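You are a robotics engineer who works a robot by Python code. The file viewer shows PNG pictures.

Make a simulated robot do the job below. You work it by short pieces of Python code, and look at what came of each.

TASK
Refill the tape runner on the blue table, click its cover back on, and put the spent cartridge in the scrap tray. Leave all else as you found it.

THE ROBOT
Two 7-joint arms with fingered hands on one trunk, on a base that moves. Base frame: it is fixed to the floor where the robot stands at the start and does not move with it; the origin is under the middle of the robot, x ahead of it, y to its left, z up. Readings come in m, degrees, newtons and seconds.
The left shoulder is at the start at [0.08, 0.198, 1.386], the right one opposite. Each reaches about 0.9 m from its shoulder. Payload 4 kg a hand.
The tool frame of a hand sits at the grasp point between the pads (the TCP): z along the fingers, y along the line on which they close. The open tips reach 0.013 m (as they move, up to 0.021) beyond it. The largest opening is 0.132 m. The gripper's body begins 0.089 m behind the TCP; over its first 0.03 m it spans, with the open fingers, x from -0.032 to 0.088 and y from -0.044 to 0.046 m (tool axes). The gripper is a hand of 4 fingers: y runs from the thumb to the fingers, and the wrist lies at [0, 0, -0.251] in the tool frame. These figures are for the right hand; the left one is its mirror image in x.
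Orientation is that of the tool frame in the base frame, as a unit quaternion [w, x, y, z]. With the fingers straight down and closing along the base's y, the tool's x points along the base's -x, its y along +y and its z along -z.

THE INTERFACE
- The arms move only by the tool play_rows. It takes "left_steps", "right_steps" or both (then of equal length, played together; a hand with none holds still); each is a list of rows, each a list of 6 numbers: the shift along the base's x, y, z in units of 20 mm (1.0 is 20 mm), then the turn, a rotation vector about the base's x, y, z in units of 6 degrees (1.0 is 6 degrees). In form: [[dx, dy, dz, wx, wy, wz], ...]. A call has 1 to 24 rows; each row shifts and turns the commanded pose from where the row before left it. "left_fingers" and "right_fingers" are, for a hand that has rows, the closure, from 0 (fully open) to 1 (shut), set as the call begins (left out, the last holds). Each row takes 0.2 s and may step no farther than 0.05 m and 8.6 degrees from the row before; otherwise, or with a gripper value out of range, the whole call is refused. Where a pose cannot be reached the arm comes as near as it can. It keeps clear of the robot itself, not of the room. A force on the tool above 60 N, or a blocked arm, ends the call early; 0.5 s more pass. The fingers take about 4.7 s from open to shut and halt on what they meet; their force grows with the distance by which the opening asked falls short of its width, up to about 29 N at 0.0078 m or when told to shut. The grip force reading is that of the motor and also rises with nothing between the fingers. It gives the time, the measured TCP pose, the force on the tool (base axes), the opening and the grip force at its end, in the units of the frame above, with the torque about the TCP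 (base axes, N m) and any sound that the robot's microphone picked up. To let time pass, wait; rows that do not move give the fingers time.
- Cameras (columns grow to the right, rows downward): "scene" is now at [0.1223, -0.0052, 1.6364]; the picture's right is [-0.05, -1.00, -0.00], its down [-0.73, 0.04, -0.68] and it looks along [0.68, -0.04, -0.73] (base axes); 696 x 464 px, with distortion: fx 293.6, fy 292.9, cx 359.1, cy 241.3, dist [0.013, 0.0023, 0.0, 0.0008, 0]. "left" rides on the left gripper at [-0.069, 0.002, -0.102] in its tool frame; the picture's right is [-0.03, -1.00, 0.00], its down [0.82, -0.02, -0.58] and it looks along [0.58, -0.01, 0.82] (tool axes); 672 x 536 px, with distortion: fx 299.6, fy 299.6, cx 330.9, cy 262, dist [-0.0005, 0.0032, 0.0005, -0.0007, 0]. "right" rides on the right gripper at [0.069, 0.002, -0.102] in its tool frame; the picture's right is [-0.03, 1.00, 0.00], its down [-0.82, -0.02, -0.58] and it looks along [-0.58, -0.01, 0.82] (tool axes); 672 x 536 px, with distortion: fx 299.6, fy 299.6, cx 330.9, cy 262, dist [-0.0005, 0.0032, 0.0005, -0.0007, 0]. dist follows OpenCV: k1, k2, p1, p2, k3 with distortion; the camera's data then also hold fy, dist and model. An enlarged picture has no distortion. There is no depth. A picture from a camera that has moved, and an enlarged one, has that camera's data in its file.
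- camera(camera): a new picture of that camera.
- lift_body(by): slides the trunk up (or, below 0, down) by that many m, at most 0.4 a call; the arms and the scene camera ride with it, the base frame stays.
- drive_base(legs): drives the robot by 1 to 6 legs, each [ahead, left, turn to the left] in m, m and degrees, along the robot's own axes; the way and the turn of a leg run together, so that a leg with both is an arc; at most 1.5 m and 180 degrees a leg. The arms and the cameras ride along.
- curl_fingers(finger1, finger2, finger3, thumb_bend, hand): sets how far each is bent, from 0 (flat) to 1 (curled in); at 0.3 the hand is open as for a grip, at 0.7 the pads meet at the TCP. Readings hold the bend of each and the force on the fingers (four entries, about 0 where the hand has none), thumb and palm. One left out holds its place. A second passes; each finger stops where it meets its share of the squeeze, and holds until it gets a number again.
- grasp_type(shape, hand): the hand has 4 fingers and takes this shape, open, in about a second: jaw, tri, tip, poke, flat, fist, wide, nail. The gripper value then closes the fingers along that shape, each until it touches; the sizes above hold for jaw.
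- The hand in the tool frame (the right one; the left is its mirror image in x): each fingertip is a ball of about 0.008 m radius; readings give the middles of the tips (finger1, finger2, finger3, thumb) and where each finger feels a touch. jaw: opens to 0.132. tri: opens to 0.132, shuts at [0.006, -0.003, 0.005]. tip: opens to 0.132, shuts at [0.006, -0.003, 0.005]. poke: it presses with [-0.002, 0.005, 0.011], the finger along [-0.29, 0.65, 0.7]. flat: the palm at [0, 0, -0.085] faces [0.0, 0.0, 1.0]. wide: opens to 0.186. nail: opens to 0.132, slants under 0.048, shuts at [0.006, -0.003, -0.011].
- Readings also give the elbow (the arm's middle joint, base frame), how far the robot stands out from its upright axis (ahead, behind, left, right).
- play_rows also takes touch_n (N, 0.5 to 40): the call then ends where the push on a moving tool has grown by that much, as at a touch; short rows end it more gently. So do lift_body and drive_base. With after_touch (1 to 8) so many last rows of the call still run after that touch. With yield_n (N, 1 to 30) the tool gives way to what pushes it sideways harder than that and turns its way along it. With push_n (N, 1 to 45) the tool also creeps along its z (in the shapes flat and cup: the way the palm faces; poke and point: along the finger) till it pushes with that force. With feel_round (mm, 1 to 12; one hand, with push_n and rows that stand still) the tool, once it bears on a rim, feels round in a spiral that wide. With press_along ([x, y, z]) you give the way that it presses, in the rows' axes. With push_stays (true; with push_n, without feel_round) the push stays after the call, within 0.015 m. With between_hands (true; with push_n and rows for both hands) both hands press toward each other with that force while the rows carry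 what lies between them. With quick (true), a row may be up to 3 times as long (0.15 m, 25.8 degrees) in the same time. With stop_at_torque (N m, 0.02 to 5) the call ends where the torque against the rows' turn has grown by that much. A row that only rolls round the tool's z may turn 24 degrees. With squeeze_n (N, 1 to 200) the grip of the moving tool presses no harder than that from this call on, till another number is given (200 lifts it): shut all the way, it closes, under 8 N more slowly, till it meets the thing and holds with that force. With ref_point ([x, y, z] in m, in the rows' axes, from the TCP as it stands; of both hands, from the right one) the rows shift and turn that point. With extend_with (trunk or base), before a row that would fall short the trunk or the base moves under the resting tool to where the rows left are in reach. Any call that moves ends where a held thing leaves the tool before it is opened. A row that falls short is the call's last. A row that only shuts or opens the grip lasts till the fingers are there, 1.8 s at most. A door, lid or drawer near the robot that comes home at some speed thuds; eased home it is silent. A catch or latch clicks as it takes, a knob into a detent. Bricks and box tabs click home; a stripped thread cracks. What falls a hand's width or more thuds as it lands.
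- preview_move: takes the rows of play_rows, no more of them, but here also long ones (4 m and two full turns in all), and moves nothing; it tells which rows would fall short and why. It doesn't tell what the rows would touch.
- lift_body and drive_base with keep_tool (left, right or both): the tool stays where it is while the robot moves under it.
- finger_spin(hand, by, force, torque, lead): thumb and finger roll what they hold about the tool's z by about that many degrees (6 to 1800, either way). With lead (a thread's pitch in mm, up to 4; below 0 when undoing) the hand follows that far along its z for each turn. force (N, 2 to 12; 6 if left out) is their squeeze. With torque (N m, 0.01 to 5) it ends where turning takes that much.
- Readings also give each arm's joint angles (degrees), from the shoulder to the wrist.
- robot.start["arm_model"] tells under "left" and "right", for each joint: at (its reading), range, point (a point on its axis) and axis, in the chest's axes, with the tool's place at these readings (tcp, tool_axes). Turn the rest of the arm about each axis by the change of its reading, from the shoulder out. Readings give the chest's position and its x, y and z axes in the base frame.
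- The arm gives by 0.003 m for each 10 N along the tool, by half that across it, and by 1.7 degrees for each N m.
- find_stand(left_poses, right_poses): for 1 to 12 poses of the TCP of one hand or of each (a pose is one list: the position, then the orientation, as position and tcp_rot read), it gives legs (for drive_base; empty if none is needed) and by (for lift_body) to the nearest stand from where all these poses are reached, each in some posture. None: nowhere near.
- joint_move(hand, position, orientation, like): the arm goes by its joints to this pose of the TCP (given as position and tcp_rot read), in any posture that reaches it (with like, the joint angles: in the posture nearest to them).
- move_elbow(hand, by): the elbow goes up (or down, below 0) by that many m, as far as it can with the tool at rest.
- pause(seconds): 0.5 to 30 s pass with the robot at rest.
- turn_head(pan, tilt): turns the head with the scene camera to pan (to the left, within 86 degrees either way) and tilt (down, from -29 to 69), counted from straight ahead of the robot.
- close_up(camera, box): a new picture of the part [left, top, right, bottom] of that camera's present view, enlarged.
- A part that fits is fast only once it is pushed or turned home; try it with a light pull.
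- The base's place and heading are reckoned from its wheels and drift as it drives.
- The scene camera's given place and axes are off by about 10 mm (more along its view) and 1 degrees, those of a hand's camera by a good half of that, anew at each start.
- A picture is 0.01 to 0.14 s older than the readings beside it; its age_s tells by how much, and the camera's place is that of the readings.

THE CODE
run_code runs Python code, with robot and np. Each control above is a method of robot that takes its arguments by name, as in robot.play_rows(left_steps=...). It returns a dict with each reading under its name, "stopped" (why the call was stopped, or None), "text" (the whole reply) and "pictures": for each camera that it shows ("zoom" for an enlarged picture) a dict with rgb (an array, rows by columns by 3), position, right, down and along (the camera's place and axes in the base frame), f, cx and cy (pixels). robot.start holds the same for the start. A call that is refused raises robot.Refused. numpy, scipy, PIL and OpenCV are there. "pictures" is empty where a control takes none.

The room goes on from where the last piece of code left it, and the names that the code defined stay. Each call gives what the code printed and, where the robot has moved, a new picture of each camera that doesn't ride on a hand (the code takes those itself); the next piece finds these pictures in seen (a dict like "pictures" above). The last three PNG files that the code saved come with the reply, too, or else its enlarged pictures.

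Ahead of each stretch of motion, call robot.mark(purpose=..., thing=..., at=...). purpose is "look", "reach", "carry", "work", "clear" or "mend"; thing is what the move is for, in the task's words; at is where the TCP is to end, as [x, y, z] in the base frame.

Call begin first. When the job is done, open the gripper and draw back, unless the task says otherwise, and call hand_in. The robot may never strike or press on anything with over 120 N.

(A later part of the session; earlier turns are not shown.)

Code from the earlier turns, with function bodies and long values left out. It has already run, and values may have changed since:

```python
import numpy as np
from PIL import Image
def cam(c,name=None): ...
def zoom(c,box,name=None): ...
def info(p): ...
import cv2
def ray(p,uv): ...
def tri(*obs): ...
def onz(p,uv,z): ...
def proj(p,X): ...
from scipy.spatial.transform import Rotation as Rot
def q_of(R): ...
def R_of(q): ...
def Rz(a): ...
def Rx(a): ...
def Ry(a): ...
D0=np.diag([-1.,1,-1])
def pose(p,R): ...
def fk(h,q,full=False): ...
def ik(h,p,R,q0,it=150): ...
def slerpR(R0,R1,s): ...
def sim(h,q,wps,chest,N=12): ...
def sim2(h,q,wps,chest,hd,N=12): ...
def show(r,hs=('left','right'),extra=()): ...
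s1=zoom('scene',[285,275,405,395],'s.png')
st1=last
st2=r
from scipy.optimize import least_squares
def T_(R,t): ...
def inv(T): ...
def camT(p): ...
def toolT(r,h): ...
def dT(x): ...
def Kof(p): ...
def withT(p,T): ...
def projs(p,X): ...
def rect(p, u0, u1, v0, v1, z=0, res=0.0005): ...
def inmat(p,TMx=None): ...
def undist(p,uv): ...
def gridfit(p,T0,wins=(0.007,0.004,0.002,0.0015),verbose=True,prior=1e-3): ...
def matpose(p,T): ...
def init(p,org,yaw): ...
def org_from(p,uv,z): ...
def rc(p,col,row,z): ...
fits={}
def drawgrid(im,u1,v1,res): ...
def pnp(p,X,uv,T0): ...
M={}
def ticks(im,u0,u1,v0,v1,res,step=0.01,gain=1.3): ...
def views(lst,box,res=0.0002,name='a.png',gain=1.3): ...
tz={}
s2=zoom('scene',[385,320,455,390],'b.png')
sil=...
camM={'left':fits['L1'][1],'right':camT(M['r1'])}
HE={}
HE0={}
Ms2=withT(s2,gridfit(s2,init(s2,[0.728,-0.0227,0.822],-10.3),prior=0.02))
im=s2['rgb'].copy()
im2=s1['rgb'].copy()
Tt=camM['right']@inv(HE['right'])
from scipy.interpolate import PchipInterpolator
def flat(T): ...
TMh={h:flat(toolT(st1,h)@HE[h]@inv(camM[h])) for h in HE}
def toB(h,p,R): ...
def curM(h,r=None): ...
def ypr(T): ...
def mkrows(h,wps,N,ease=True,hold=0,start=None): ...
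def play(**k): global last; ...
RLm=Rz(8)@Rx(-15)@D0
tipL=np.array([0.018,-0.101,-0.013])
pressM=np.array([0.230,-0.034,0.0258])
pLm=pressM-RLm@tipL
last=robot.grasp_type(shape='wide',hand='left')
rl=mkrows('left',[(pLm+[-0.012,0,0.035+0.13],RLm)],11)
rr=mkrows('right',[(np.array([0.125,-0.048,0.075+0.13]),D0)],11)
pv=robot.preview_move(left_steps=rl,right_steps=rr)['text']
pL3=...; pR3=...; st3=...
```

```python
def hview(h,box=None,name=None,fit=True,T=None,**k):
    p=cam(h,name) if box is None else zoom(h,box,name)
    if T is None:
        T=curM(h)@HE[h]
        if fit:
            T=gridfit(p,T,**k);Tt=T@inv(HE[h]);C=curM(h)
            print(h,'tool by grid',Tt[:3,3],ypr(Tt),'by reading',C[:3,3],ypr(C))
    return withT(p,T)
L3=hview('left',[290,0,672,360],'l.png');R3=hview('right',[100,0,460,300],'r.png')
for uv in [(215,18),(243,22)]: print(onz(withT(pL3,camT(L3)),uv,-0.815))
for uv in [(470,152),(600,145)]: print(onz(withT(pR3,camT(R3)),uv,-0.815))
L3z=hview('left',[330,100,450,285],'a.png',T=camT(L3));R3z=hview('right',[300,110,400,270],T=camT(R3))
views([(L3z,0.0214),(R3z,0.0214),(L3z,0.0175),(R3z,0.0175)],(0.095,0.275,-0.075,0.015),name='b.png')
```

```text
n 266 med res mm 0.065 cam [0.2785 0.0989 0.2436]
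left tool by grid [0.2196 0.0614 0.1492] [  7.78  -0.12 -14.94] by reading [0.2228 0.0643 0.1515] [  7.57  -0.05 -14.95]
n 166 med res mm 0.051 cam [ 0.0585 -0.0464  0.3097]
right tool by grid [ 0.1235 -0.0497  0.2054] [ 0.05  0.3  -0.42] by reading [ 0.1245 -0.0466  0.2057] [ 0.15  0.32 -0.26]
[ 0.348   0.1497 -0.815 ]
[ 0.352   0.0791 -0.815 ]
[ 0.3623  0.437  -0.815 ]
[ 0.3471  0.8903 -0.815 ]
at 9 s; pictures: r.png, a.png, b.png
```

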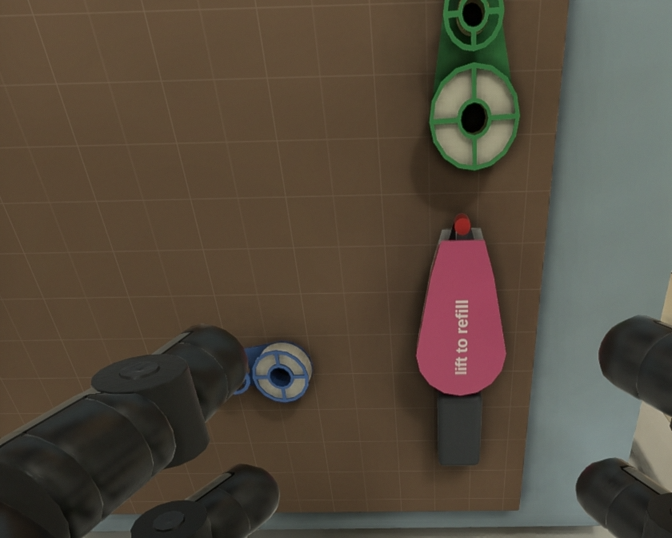

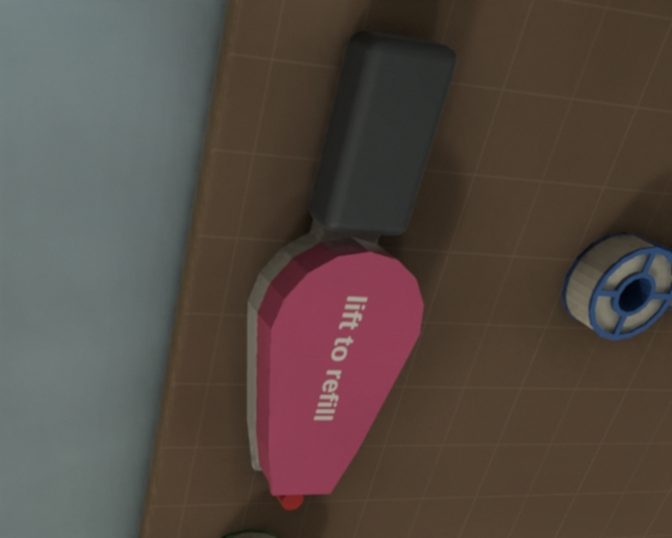

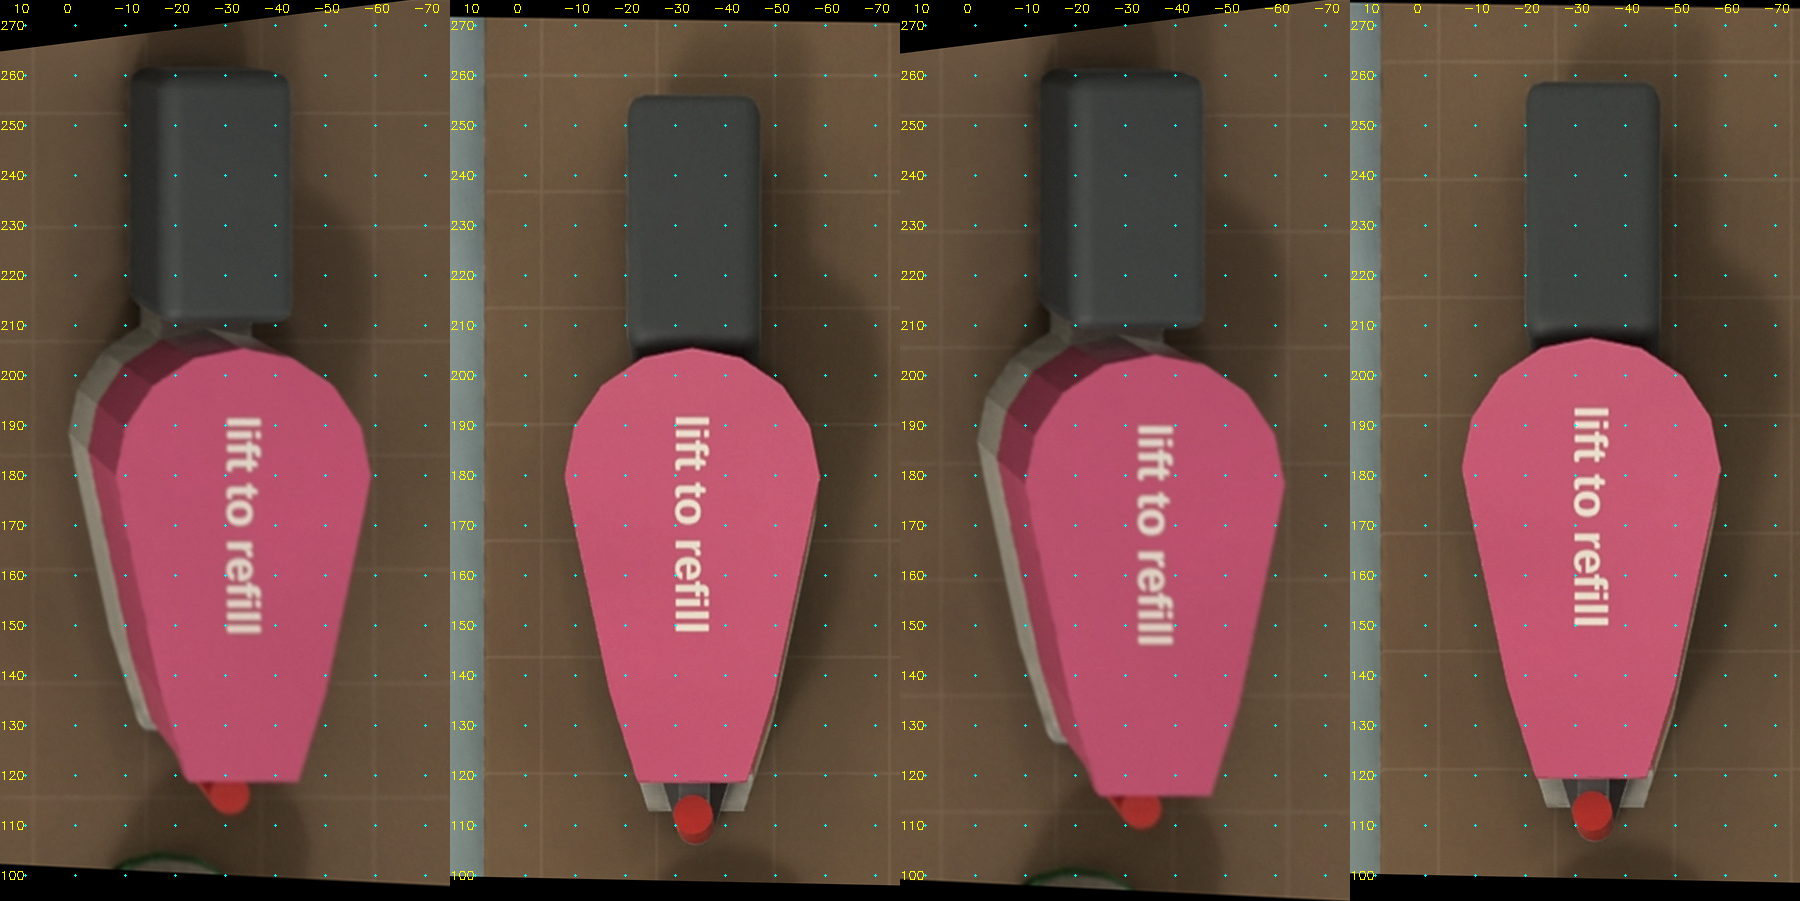

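```python
def sync(h,p):
    TMh[h]=toolT(last,h)@HE[h]@inv(camT(p))
last=robot.lift_body(by=-0.13);show(last,extra=('chest position',))
L4=hview('left',[330,0,672,400],'l.png');R4=hview('right',[100,0,460,400],'r.png')
```

```text
t 10.8 stopped: None
left p [0.9605, -0.0065, 0.8357] ypr [ -2.98  -0.16 -14.94] F [-0.2, 0.1, -0.7] T [-0.01, -0.01, 0.0] gap 0.186 gf 0.2 ff [0.1, 0.0, 0.0, 0.1, 0.0, 0.1]
   tips [[-0.0182, 0.1025, -0.0128], [0.0182, 0.1023, -0.0131], [0.0175, -0.1017, -0.0128], [-0.018, -0.101, -0.0144]] q [7.0, 37.7, 3.0, 71.1, 137.6, 145.8, -146.4]
right p [0.8433, -0.0991, 0.893] ypr [-10.56   0.21  -0.25] F [0.3, 0.5, 0.2] T [-0.01, 0.02, 0.01] gap 0.0778 gf 0.3 ff [0.0, 0.1, 0.1, 0.0, 0.0, 0.0]
   tips [[0.0181, 0.0459, 0.0056], [-0.0181, 0.0464, 0.0053], [-0.0178, -0.0452, 0.0046], [0.0188, -0.0481, 0.0061]] q [-34.2, 16.7, 60.7, 32.5, 124.4, 142.0, 73.4]
chest position : [0.3276, -0.1402, 1.2377]
n 68 med res mm 0.053 cam [0.2781 0.0986 0.1179]
left tool by grid [0.2196 0.0613 0.0233] [  7.85  -0.32 -14.86] by reading [0.2212 0.0625 0.0215] [  7.58  -0.16 -14.94]
n 104 med res mm 0.053 cam [ 0.0582 -0.0473  0.1821]
right tool by grid [ 0.1237 -0.0501  0.0782] [ 0.07  0.08 -0.16] by reading [ 0.1252 -0.0454  0.0755] [ 0.27  0.21 -0.25]
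at 11 s; pictures: scene, l.png, r.png
```

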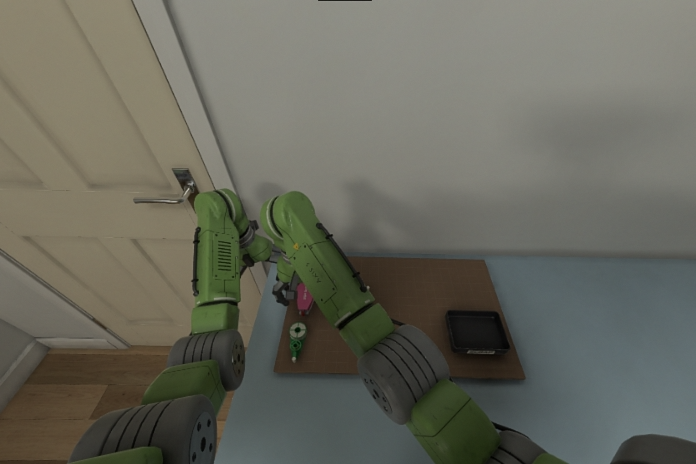

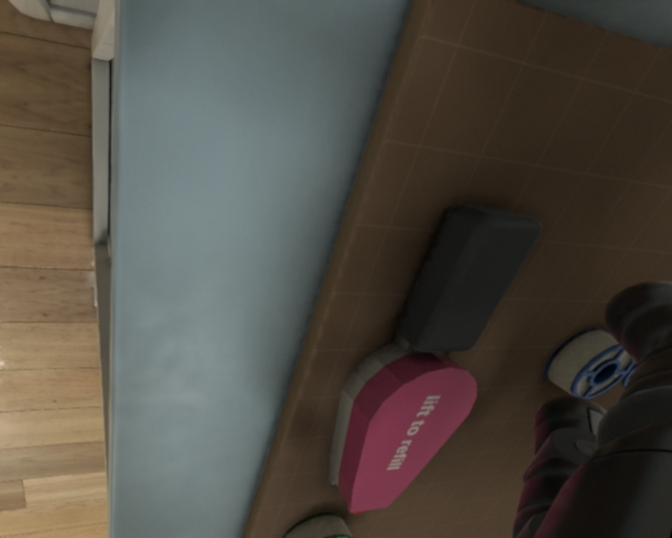

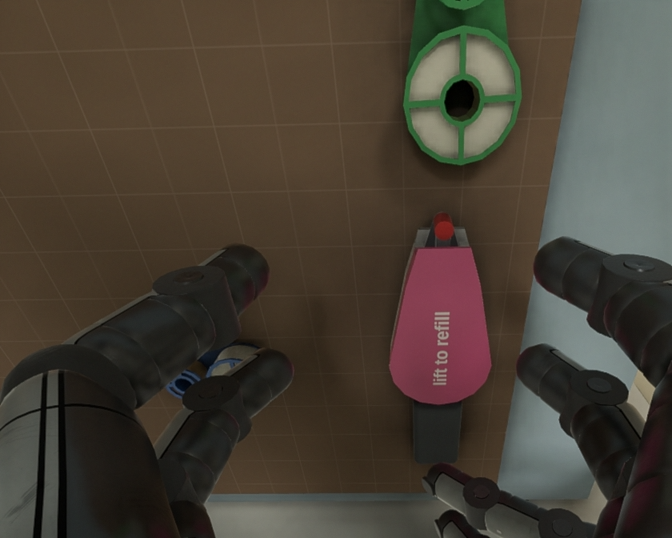

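```python
st4=last
VW=[('left',st1,camM['left']),('right',st1,camM['right']),('right',st2,fits['R2'][1]),('left',st3,camT(L3)),('right',st3,camT(R3)),('left',st4,camT(L4)),('right',st4,camT(R4))]
def calib(VW):
    def res(x):
        k=x[0];Mx=T_(Rz(x[4]),x[1:4]);o=[];H={'left':HE0['left']@dT(x[5:11]),'right':HE0['right']@dT(x[11:17])}
        for h,st,C in VW:
            C=C.copy();C[:3,3]*=k;A=Mx@C@inv(H[h]);B=toolT(st,h)
            o+=list((A[:3,3]-B[:3,3])/0.001)+list(Rot.from_matrix(A[:3,:3]@B[:3,:3].T).as_rotvec()/0.002)
        for h in sil:
            tips=np.sign(np.array(st2[h+'_fingertips']))*np.array([0.018,0.074,0.005])
            for i,f,pts in sil[h]:
                for uv in pts:
                    uv=np.array(uv)-[672*i,538*(h=='right')]
                    O,d=ray(withT(tz[h][i],H[h]),uv);o.append((np.linalg.norm(np.cross(tips[f]-O,d))-x[17])/0.0007)
        return np.r_[o,(x[17]-0.008)/0.0005]
    so=least_squares(res,np.r_[1,0.73,-0.03,0.815,-10.6,np.zeros(12),0.008],x_scale=0.001);x=so.x
    cov=np.sqrt(np.diag(np.linalg.inv(so.jac.T@so.jac)))
    print('k',x[0],'+-',cov[0],'mat',x[1:5],'r',x[17]);print(so.fun[:6*len(VW)].reshape(-1,6).round(1))
    return x,{'left':HE0['left']@dT(x[5:11]),'right':HE0['right']@dT(x[11:17])}
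x,H=calib(VW)
for h in H: print(h,(H[h]-HE[h])[:3,3])
```

```text
k 1.0153461087734805 +- 0.0017311393917816538 mat [  0.7301  -0.0263   0.8118 -10.7006] r 0.008283575417748048
[[-0.  -0.1  0.8  0.   0.7 -1.1]
 [-0.3 -0.3 -0.3 -0.2  0.3  0.7]
 [-0.6  0.1  0.1  0.7  0.2  0.8]
 [-0.7 -0.9 -0.9 -0.3  0.3  0.5]
 [ 0.7  1.1 -1.  -1.3  0.4 -0.2]
 [ 1.2  0.4  1.3  0.4 -0.5  0.9]
 [-0.3 -0.3 -0.1  0.6 -0.9 -1.1]]
left [ 0.0001 -0.0001 -0.    ]
right [ 0.     -0.      0.0002]
at 11 s; pictures: none, as the robot has not moved
```

```python
S=0.0254;HE=H
def sc(p):
    T=camT(p);T[:3,3]*=1.016;return withT(p,T)
M={k:sc(v) for k,v in M.items()}
L3,R3,L3z,R3z,L4,R4=[sc(p) for p in (L3,R3,L3z,R3z,L4,R4)]
VW=[(h,st,T_(C[:3,:3],C[:3,3]*1.016)) for h,st,C in VW]
sync('left',L4);sync('right',R4)
hub=np.array([0.1829,-0.0340,0])
RLm=Rz(5)@Rx(-15)@D0
tipL=np.array([0.018,-0.1015,-0.013]);pressM=np.array([0.235,-0.035,0.0252])
pLm=pressM-RLm@tipL
def at(h,p): return [float(x) for x in toB(h,p,D0)[0]]
robot.mark(purpose='reach',thing='tape runner',at=at('left',pLm))
rl=mkrows('left',[(pLm+[0,0,0.007],RLm)],6)
rr=mkrows('right',[(hub+[-0.012,0,0.052],D0)],6)
pv=robot.preview_move(left_steps=rl,right_steps=rr)['text'];print(pv)
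if pv.startswith('every row'):
    play(left_steps=rl,right_steps=rr,right_fingers=0.48)
    L5=hview('left',[330,0,672,400],'l.png');R5=hview('right',[100,0,460,400]);st5=last
    R5z=hview('right',[230,130,490,400],'r.png',T=camT(R5))
```

```text
every row is in reach
left fingertips at the last pose, as now bent (base frame): [[1.007, 0.087, 0.791], [0.972, 0.09, 0.791], [0.953, -0.106, 0.844], [0.989, -0.108, 0.845]]
right fingertips at the last pose, as now bent (base frame): [[0.881, -0.044, 0.859], [0.917, -0.05, 0.859], [0.899, -0.141, 0.858], [0.864, -0.135, 0.857]]
t 13.0 stopped: None
left p [0.9797, -0.0123, 0.8042] ypr [ -5.3   -0.13 -15.18] F [-0.5, 0.0, 0.2] T [0.0, 0.01, -0.01] gap 0.186 gf 0.0 ff [0.1, 0.0, 0.1, 0.0, 0.0, 0.0]
   tips [[-0.0182, 0.1025, -0.0128], [0.0182, 0.1023, -0.0131], [0.0175, -0.1017, -0.0128], [-0.018, -0.101, -0.0144]] q [6.4, 43.5, -2.5, 62.3, 147.5, 131.4, -140.0]
right p [0.8904, -0.0934, 0.8638] ypr [-10.67  -0.1    0.12] F [-0.1, 0.2, -0.5] T [0.02, 0.03, -0.01] gap 0.0679 gf 0.0 ff [0.0, 0.1, 0.0, 0.1, 0.0, 0.0]
   tips [[0.0186, 0.0422, 0.0047], [-0.0181, 0.0417, 0.0054], [-0.0176, -0.0412, 0.0051], [0.0186, -0.0417, 0.0054]] q [-32.5, 31.0, 42.2, 30.7, 132.8, 130.3, 80.1]
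left joints allow a turn about the tool's z of : [30.0, -310.0]
right joints allow a turn about the tool's z of : [100.0, -260.0]
n 18 med res mm 0.046 cam [0.3063 0.0949 0.0861]
left tool by grid [ 0.2445  0.0604 -0.0075] [  4.68   0.58 -15.15] by reading [ 0.2439  0.0608 -0.0063] [  5.5   -0.19 -15.14]
n 55 med res mm 0.049 cam [ 0.1035 -0.0331  0.1568]
right tool by grid [ 0.1692 -0.0354  0.0531] [-0.04 -0.04  0.2 ] by reading [ 0.1698 -0.0366  0.0521] [-0.09 -0.2   0.21]
at 13 s; pictures: scene, l.png, r.png
```

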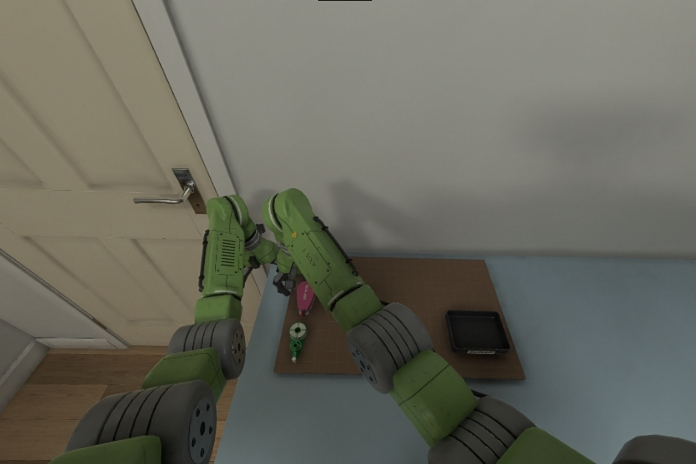

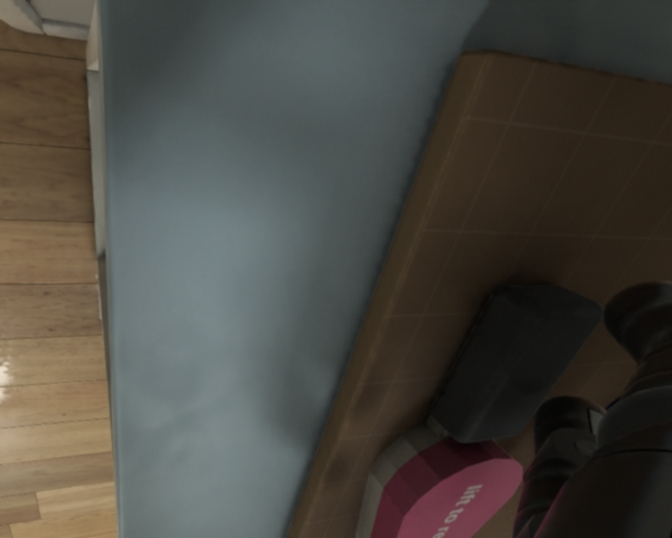

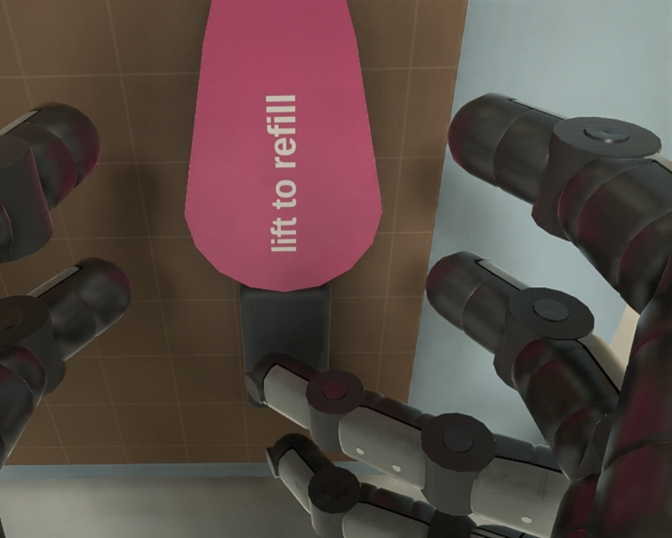

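```python
sync('right',R5);VW.append(('right',st5,camT(R5)))
robot.mark(purpose='work',thing='tape runner',at=at('left',pLm+[0,0,-0.004]))
r=play(left_steps=[[0,0,-0.15,0,0,0]]+[[0,0,-0.075,0,0,0]]*10,touch_n=8)
print(curM('left')[:3,3],(curM('left')@np.r_[r['left_fingertips'][2],1]))
R6=hview('right',[230,130,490,400],'r.png',T=camT(R5));L6=hview('left',[480,150,672,480],'l.png',fit=False)
```

```text
t 15.9 stopped: stopped in row 11 (left hand): the force on the tool changed by as much as was asked; the commanded pose now lies on the row's line, as far along as the tool got
left p [0.9804, -0.0138, 0.7952] ypr [ -5.46   0.12 -16.82] F [-0.4, -2.2, 6.4] T [-0.53, 0.18, 0.06] gap 0.1833 gf 0.0 ff [0.0, 0.0, 6.4, 0.0, 0.1, 0.0]
   tips [[-0.0182, 0.1025, -0.0128], [0.0182, 0.1023, -0.0131], [0.0182, -0.1007, -0.0119], [-0.0177, -0.1, -0.013]] q [7.0, 44.3, -3.5, 60.3, 151.2, 128.3, -138.8]
left_touch : [None, None, [0.0188, -0.0984, -0.0058], None]
left joints allow a turn about the tool's z of : [30.0, -310.0]
stopped in row 11 (left hand) : the force on the tool changed by as much as was asked; the commanded pose now lies on the row's line, as far along as the tool got
[ 0.2449  0.0595 -0.0153] [ 0.2355 -0.0348  0.0252  1.    ]
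at 16 s; pictures: scene, r.png, l.png
```

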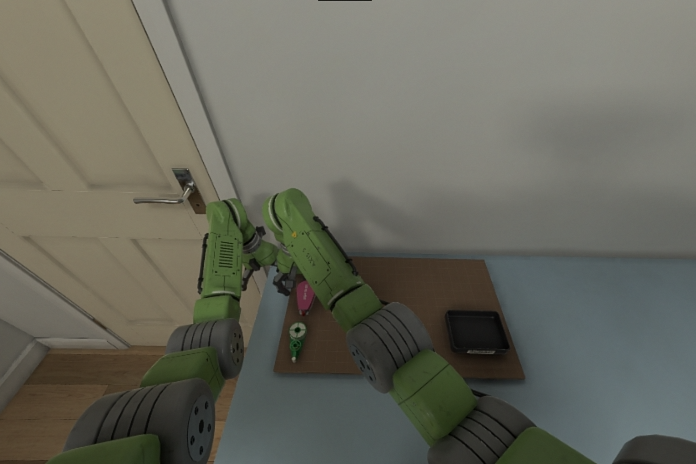

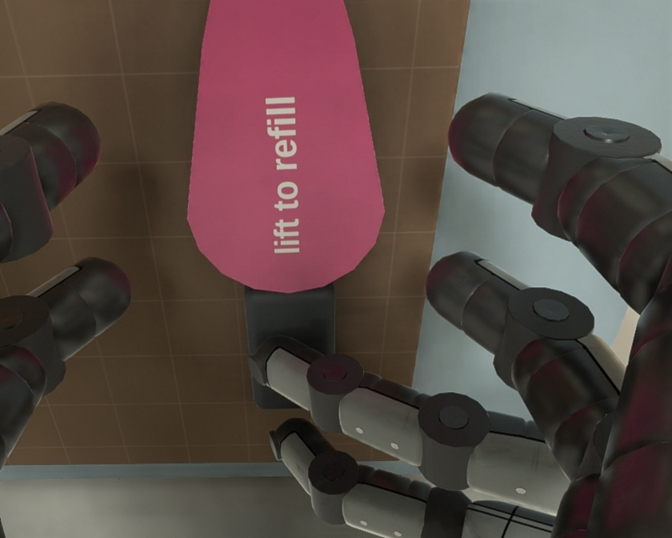

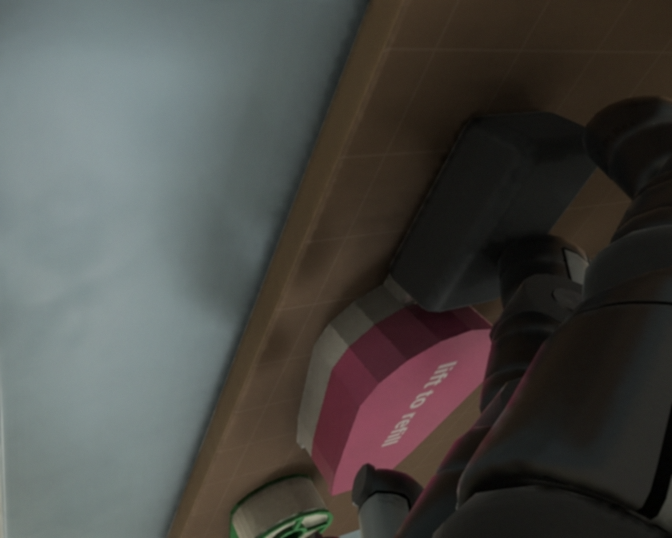

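```python
r=play(left_steps=[[0,-0.008,-0.04,0.07,0,0]]*4+[[0]*6]*2)
print(curM('left')[:3,3],(curM('left')@np.r_[r['left_fingertips'][2],1]))
R6=hview('right',[100,0,460,400]);st6=last
R6z=hview('right',[270,70,410,340],'r.png',T=camT(R6))
views([(R6z,0.0217)],(0.095,0.275,-0.075,0.015),name='b.png')
```

```text
t 17.3 stopped: None
left p [0.9811, -0.0135, 0.7949] ypr [ -5.46   0.19 -15.31] F [-1.0, 1.9, 9.3] T [-0.98, 0.22, -0.19] gap 0.1859 gf 0.0 ff [0.0, 0.0, 9.7, 0.0, 0.1, 0.1]
   tips [[-0.0182, 0.1025, -0.0128], [0.0182, 0.1023, -0.0131], [0.0175, -0.1028, -0.0138], [-0.0179, -0.1008, -0.0142]] q [6.4, 44.8, -3.5, 59.6, 149.7, 128.0, -138.4]
left_mean force : [-1.18, 1.75, 10.12]
left_touch : [None, None, [0.0183, -0.1021, -0.0084], None]
right_mean force : [0.18, -0.17, 0.18]
left joints allow a turn about the tool's z of : [30.0, -310.0]
[ 0.2455  0.0599 -0.0155] [ 0.2371 -0.0368  0.0249  1.    ]
n 55 med res mm 0.051 cam [ 0.1025 -0.0332  0.157 ]
right tool by grid [ 0.1683 -0.0356  0.0534] [-0.03 -0.09  0.14] by reading [ 0.1686 -0.0357  0.0541] [-0.04 -0.04  0.2 ]
at 17 s; pictures: scene, r.png, b.png
```

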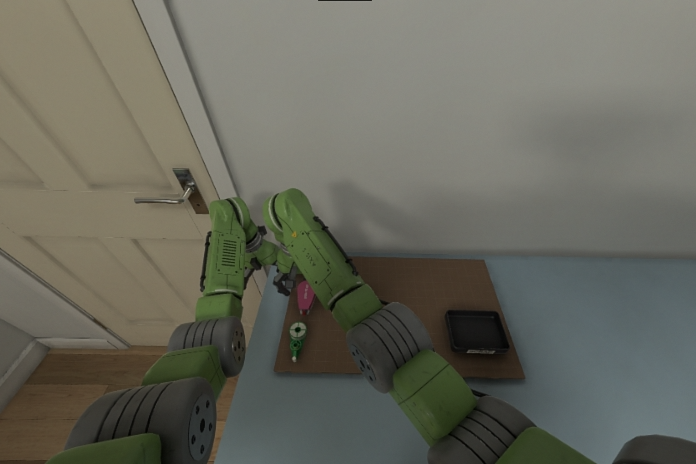

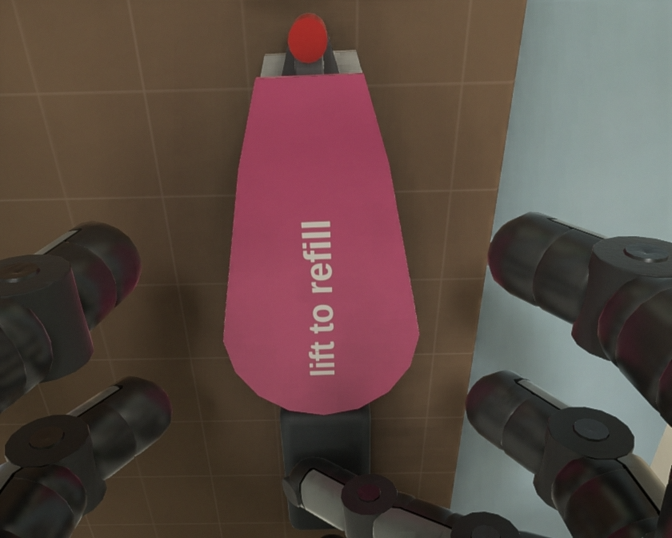

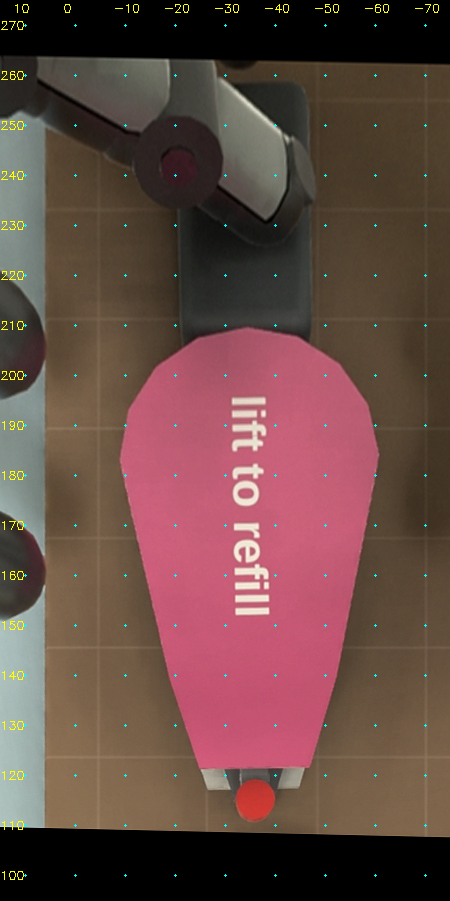

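```python
sync('right',R6)
hub=np.array([0.1837,-0.0348,0]);ryaw=1.0
gC=hub+Rz(ryaw)@np.array([-0.012,0,0.0233])
robot.mark(purpose='reach',thing='cover',at=at('right',gC))
r=play(right_steps=mkrows('right',[(gC,Rz(ryaw)@D0)],5),right_fingers=0.51,touch_n=5)
print(r['left_contact_force'])
R7=hview('right',[60,0,480,400],'l.png');st7=last
R7z=hview('right',[240,40,430,360],'r.png',T=camT(R7))
L7=hview('left',[500,300,672,480],'a.png',fit=False)
```

```text
t 19.0 stopped: None
right p [0.893, -0.0923, 0.8346] ypr [-9.76  0.    0.  ] F [0.6, -0.4, -0.6] T [0.01, 0.03, 0.01] gap 0.0641 gf 0.0 ff [0.0, 0.0, 0.0, 0.0, 0.0, 0.1]
   tips [[0.0187, 0.0395, 0.0052], [-0.0176, 0.0397, 0.0049], [-0.0179, -0.0407, 0.0054], [0.0178, -0.0403, 0.0055]] q [-32.4, 32.7, 36.2, 31.2, 136.3, 124.6, 82.5]
left_touch : [None, None, [0.0179, -0.1015, -0.009], None]
right joints allow a turn about the tool's z of : [90.0, -260.0]
[-0.7, 2.4, 9.7]
n 43 med res mm 0.047 cam [ 0.1061 -0.0333  0.1275]
right tool by grid [ 0.1716 -0.0349  0.0237] [ 0.99  0.08 -0.08] by reading [ 0.1712 -0.0337  0.0232] [0.89 0.01 0.02]
at 19 s; pictures: scene, l.png, r.png, a.png
```

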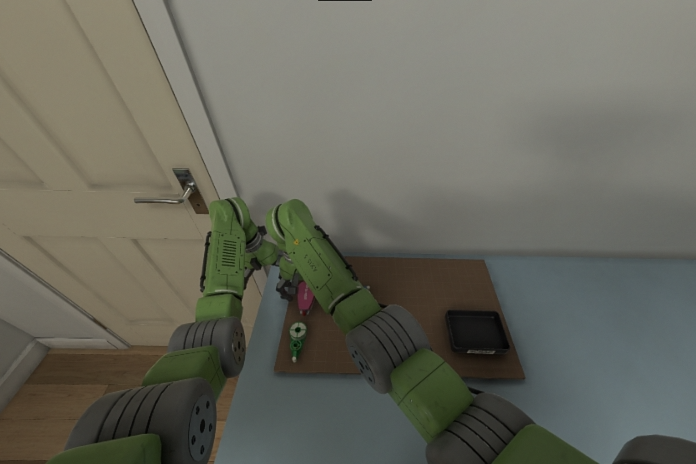

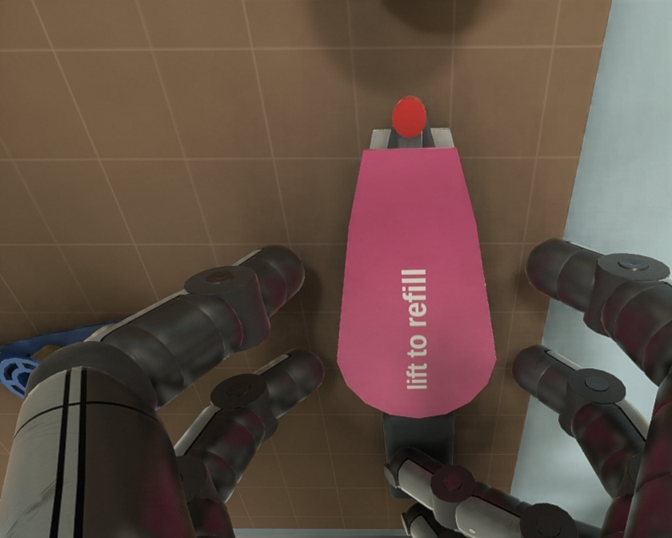

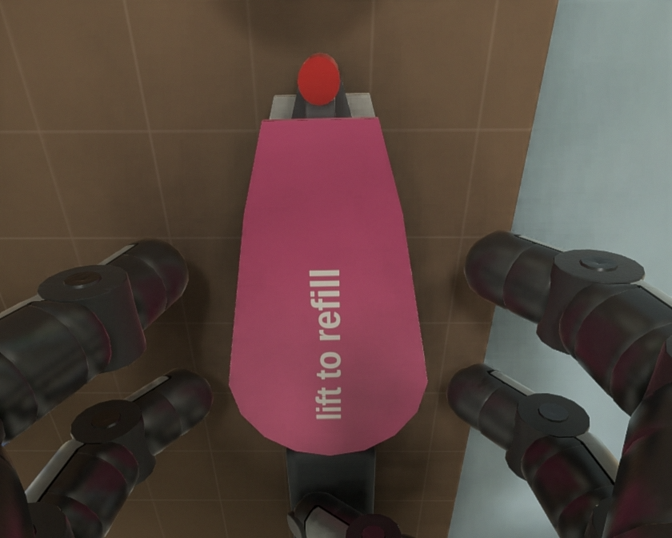

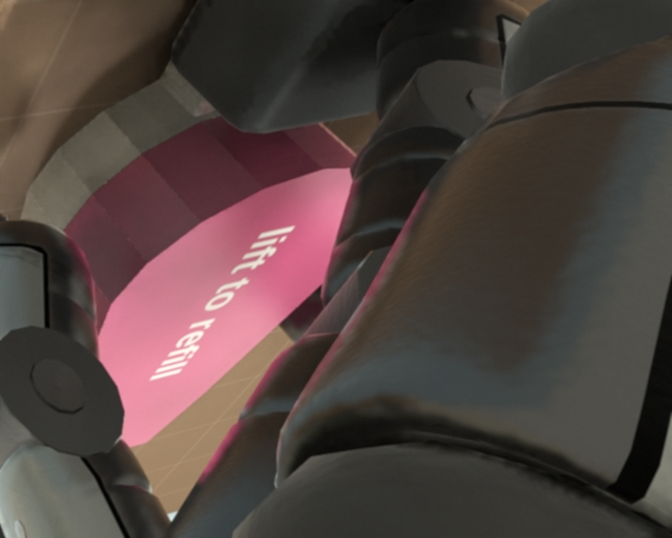

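```python
sync('right',R7);VW.append(('right',st7,camT(R7)))
r=play(right_steps=[[0,0,-0.055,0,0,0]]+[[0]*6]*5,right_fingers=1.0,squeeze_n=18)
print(r['left_contact_force'])
R8=hview('right',[60,0,480,400],'l.png');st8=last
R8z=hview('right',[240,40,430,360],'r.png',T=camT(R8))
L8=hview('left',[500,300,672,480],'a.png',fit=False)
```

```text
t 20.7 stopped: None
right p [0.8937, -0.0931, 0.8331] ypr [-9.76  0.    0.  ] F [0.6, -0.6, -0.6] T [0.01, -0.02, 0.03] gap 0.0391 gf 12.6 ff [11.2, 11.8, 11.2, 0.0, 11.9, 0.0]
   tips [[0.0176, 0.0252, 0.0054], [-0.0182, 0.0305, 0.0055], [-0.0183, -0.0304, 0.0051], [0.0193, -0.0248, 0.0051]] q [-32.4, 32.7, 35.9, 31.3, 136.6, 124.3, 82.6]
left_mean force : [-0.05, 1.34, 10.4]
left_touch : [None, None, [0.018, -0.101, -0.0076], None]
right_mean force : [0.25, -0.31, 0.18]
right_touch : [[0.0171, 0.0202, 0.0049], [-0.0168, 0.0245, 0.0058], [-0.0176, -0.024, 0.0049], [0.0176, -0.0202, 0.0056]]
right joints allow a turn about the tool's z of : [90.0, -260.0]
[-0.9, 1.2, 11.1]
n 40 med res mm 0.051 cam [ 0.1064 -0.0335  0.1257]
right tool by grid [ 0.172  -0.0351  0.0219] [ 0.97  0.06 -0.09] by reading [ 0.1724 -0.0355  0.0222] [ 0.99  0.08 -0.08]
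at 21 s; pictures: scene, l.png, r.png, a.png
```

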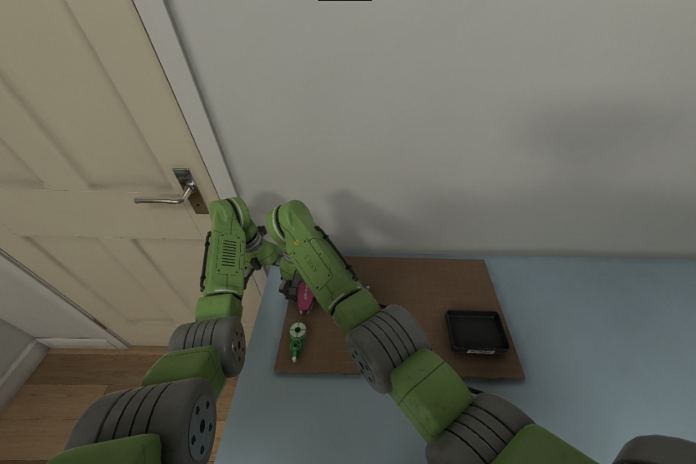

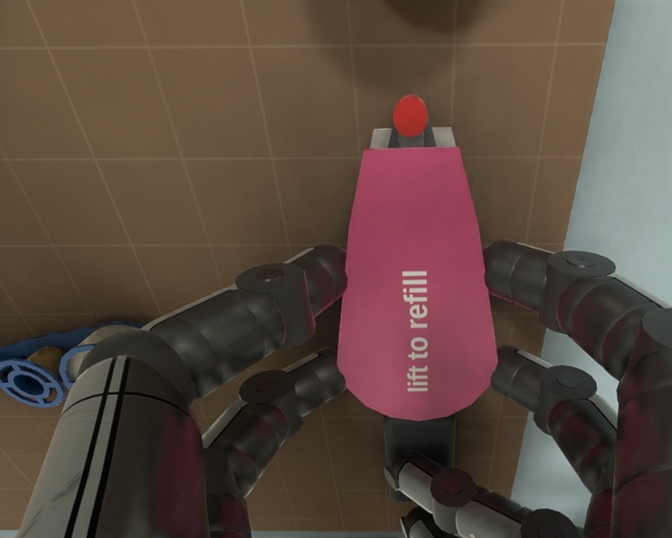

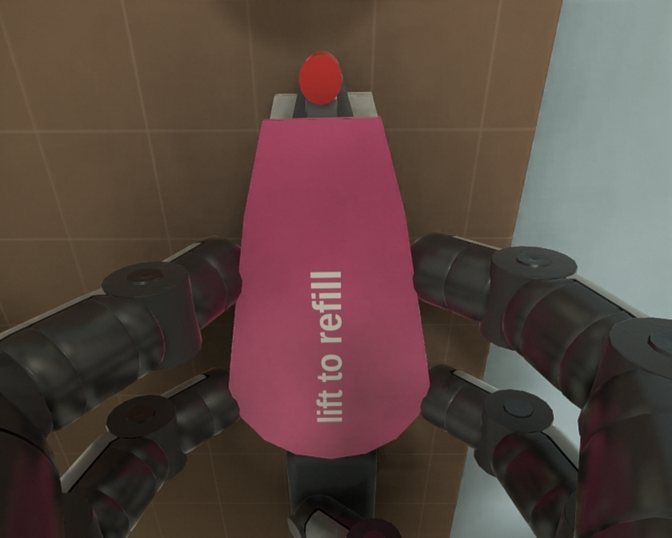

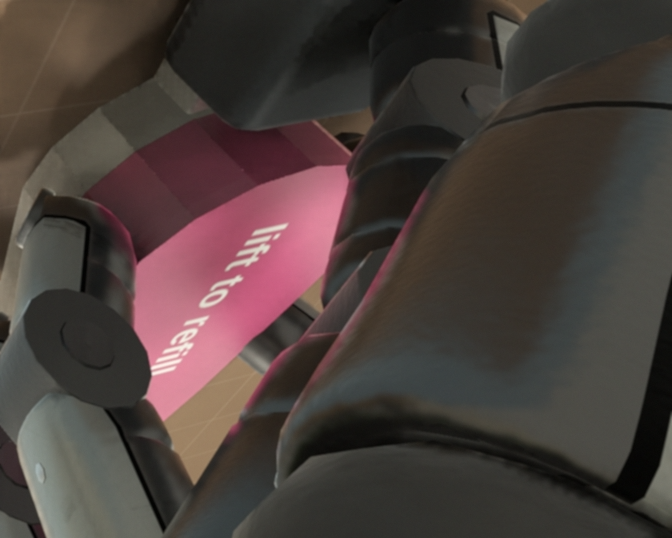

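```python
sync('right',R8)
robot.mark(purpose='work',thing='cover',at=at('right',gC+[0,0,0.02]))
r=play(right_steps=[[0,0,0.06,0,0,0]]*7)
print(r['left_contact_force'])
R9=hview('right',[60,0,480,400],'l.png');st9=last
R9z=hview('right',[240,40,430,360],'r.png',T=camT(R9))
L9=hview('left',[480,280,672,480],'a.png',fit=False)
```

```text
t 22.4 stopped: None
right p [0.8937, -0.0923, 0.8408] ypr [-9.76  0.    0.  ] F [0.5, 0.6, 0.0] T [-0.01, 0.0, -0.01] gap 0.0382 gf 13.0 ff [10.6, 11.2, 10.4, 0.0, 11.1, 0.0]
   tips [[0.0176, 0.0252, 0.0054], [-0.0182, 0.0305, 0.0055], [-0.0183, -0.0304, 0.0051], [0.0193, -0.0248, 0.0051]] q [-32.4, 32.5, 37.2, 31.2, 135.6, 125.8, 81.8]
left_touch : [None, None, [0.0178, -0.1021, -0.008], None]
right_touch : [[0.0169, 0.0208, 0.005], [-0.0169, 0.0251, 0.0052], [-0.0166, -0.0248, 0.0046], [0.0172, -0.0196, 0.0048]]
right joints allow a turn about the tool's z of : [90.0, -260.0]
heard : pop
[0.2, 1.0, 11.4]
n 41 med res mm 0.051 cam [ 0.1062 -0.0336  0.1339]
right tool by grid [ 0.1718 -0.035   0.0301] [0.97 0.06 0.05] by reading [ 0.1718 -0.0343  0.0296] [ 0.97  0.06 -0.09]
at 22 s; pictures: scene, l.png, r.png, a.png
```

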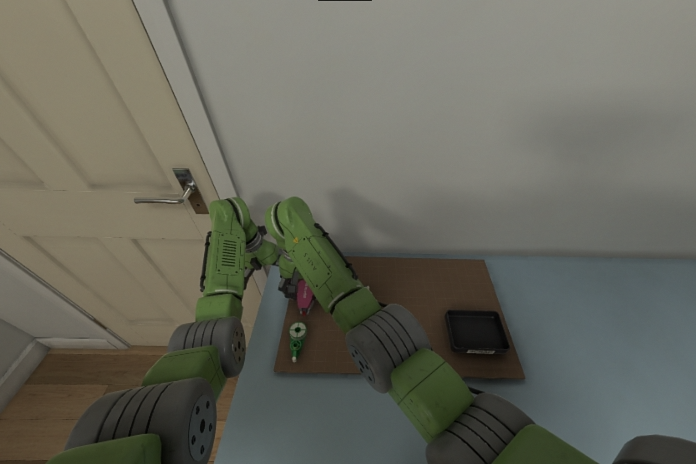

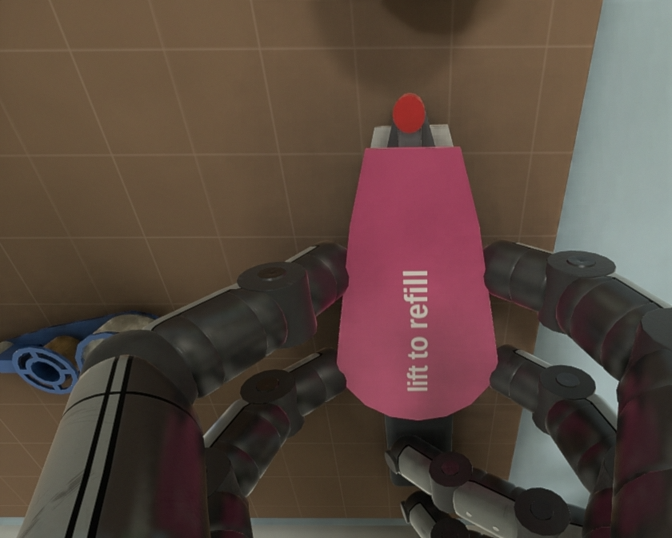

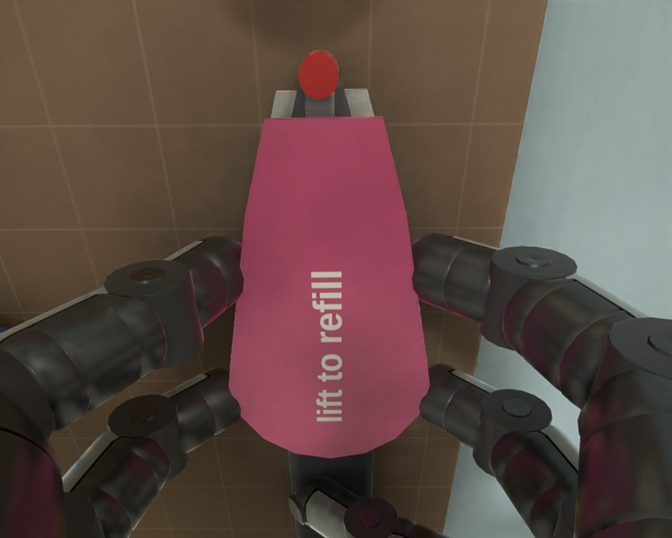

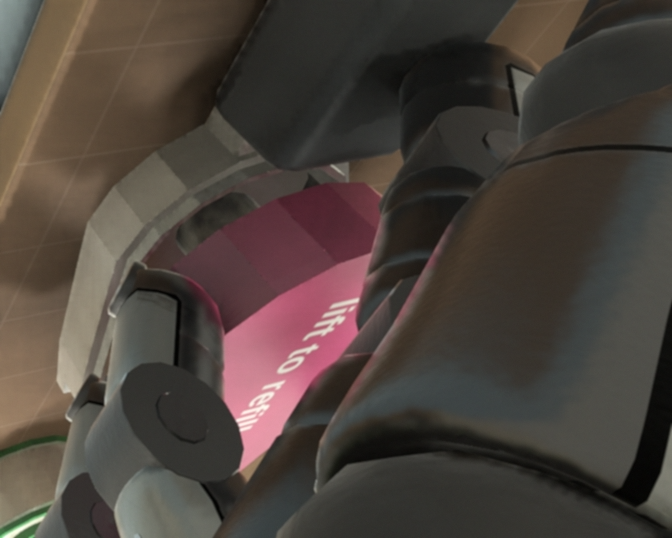

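```python
sync('right',R9)
rest=np.array([0.10,-0.135,0.0145]);RC=Rz(ryaw)@D0
robot.mark(purpose='carry',thing='cover',at=at('right',rest))
c=curM('right')[:3,3]
rows=mkrows('right',[(c+[0,0,0.014],RC),(np.array([0.135,-0.09,0.052]),RC),(rest+[0,0,0.008],RC)],10)
print(robot.preview_move(right_steps=rows)['text'][:100])
r=play(right_steps=rows)
print(r['left_contact_force'])
R10=hview('right',[60,0,672,400],'l.png');st10=last
L10=hview('left',[480,280,672,480],'a.png',fit=False)
S10=zoom('scene',[275,265,345,365],'b.png')
```

```text
every row is in reach
right fingertips at the last pose, as now bent (base frame): [[0.791, -0.15, 0
t 25.6 stopped: None
right p [0.806, -0.1777, 0.8347] ypr [-9.76  0.    0.  ] F [-0.4, 0.2, -1.1] T [-0.03, -0.01, -0.02] gap 0.0383 gf 12.5 ff [11.8, 12.3, 11.6, 0.1, 12.1, 0.0]
   tips [[0.0176, 0.0252, 0.0054], [-0.0182, 0.0305, 0.0055], [-0.0183, -0.0304, 0.0051], [0.0193, -0.0248, 0.0051]] q [-27.6, -3.9, 65.1, 47.8, 125.9, 140.1, 67.2]
left_touch : [None, None, [0.0186, -0.1007, -0.0073], None]
right_touch : [[0.0166, 0.0195, 0.0049], [-0.0172, 0.0255, 0.005], [-0.0162, -0.024, 0.0052], [0.0184, -0.0201, 0.0053]]
right joints allow a turn about the tool's z of : [120.0, -250.0]
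[0.1, 0.2, 11.6]
n 84 med res mm 0.058 cam [ 0.0364 -0.1339  0.1263]
right tool by grid [ 0.102  -0.1352  0.0226] [ 1.02 -0.    0.04] by reading [ 0.1015 -0.1352  0.024 ] [0.97 0.06 0.05]
at 26 s; pictures: scene, l.png, a.png, b.png
```

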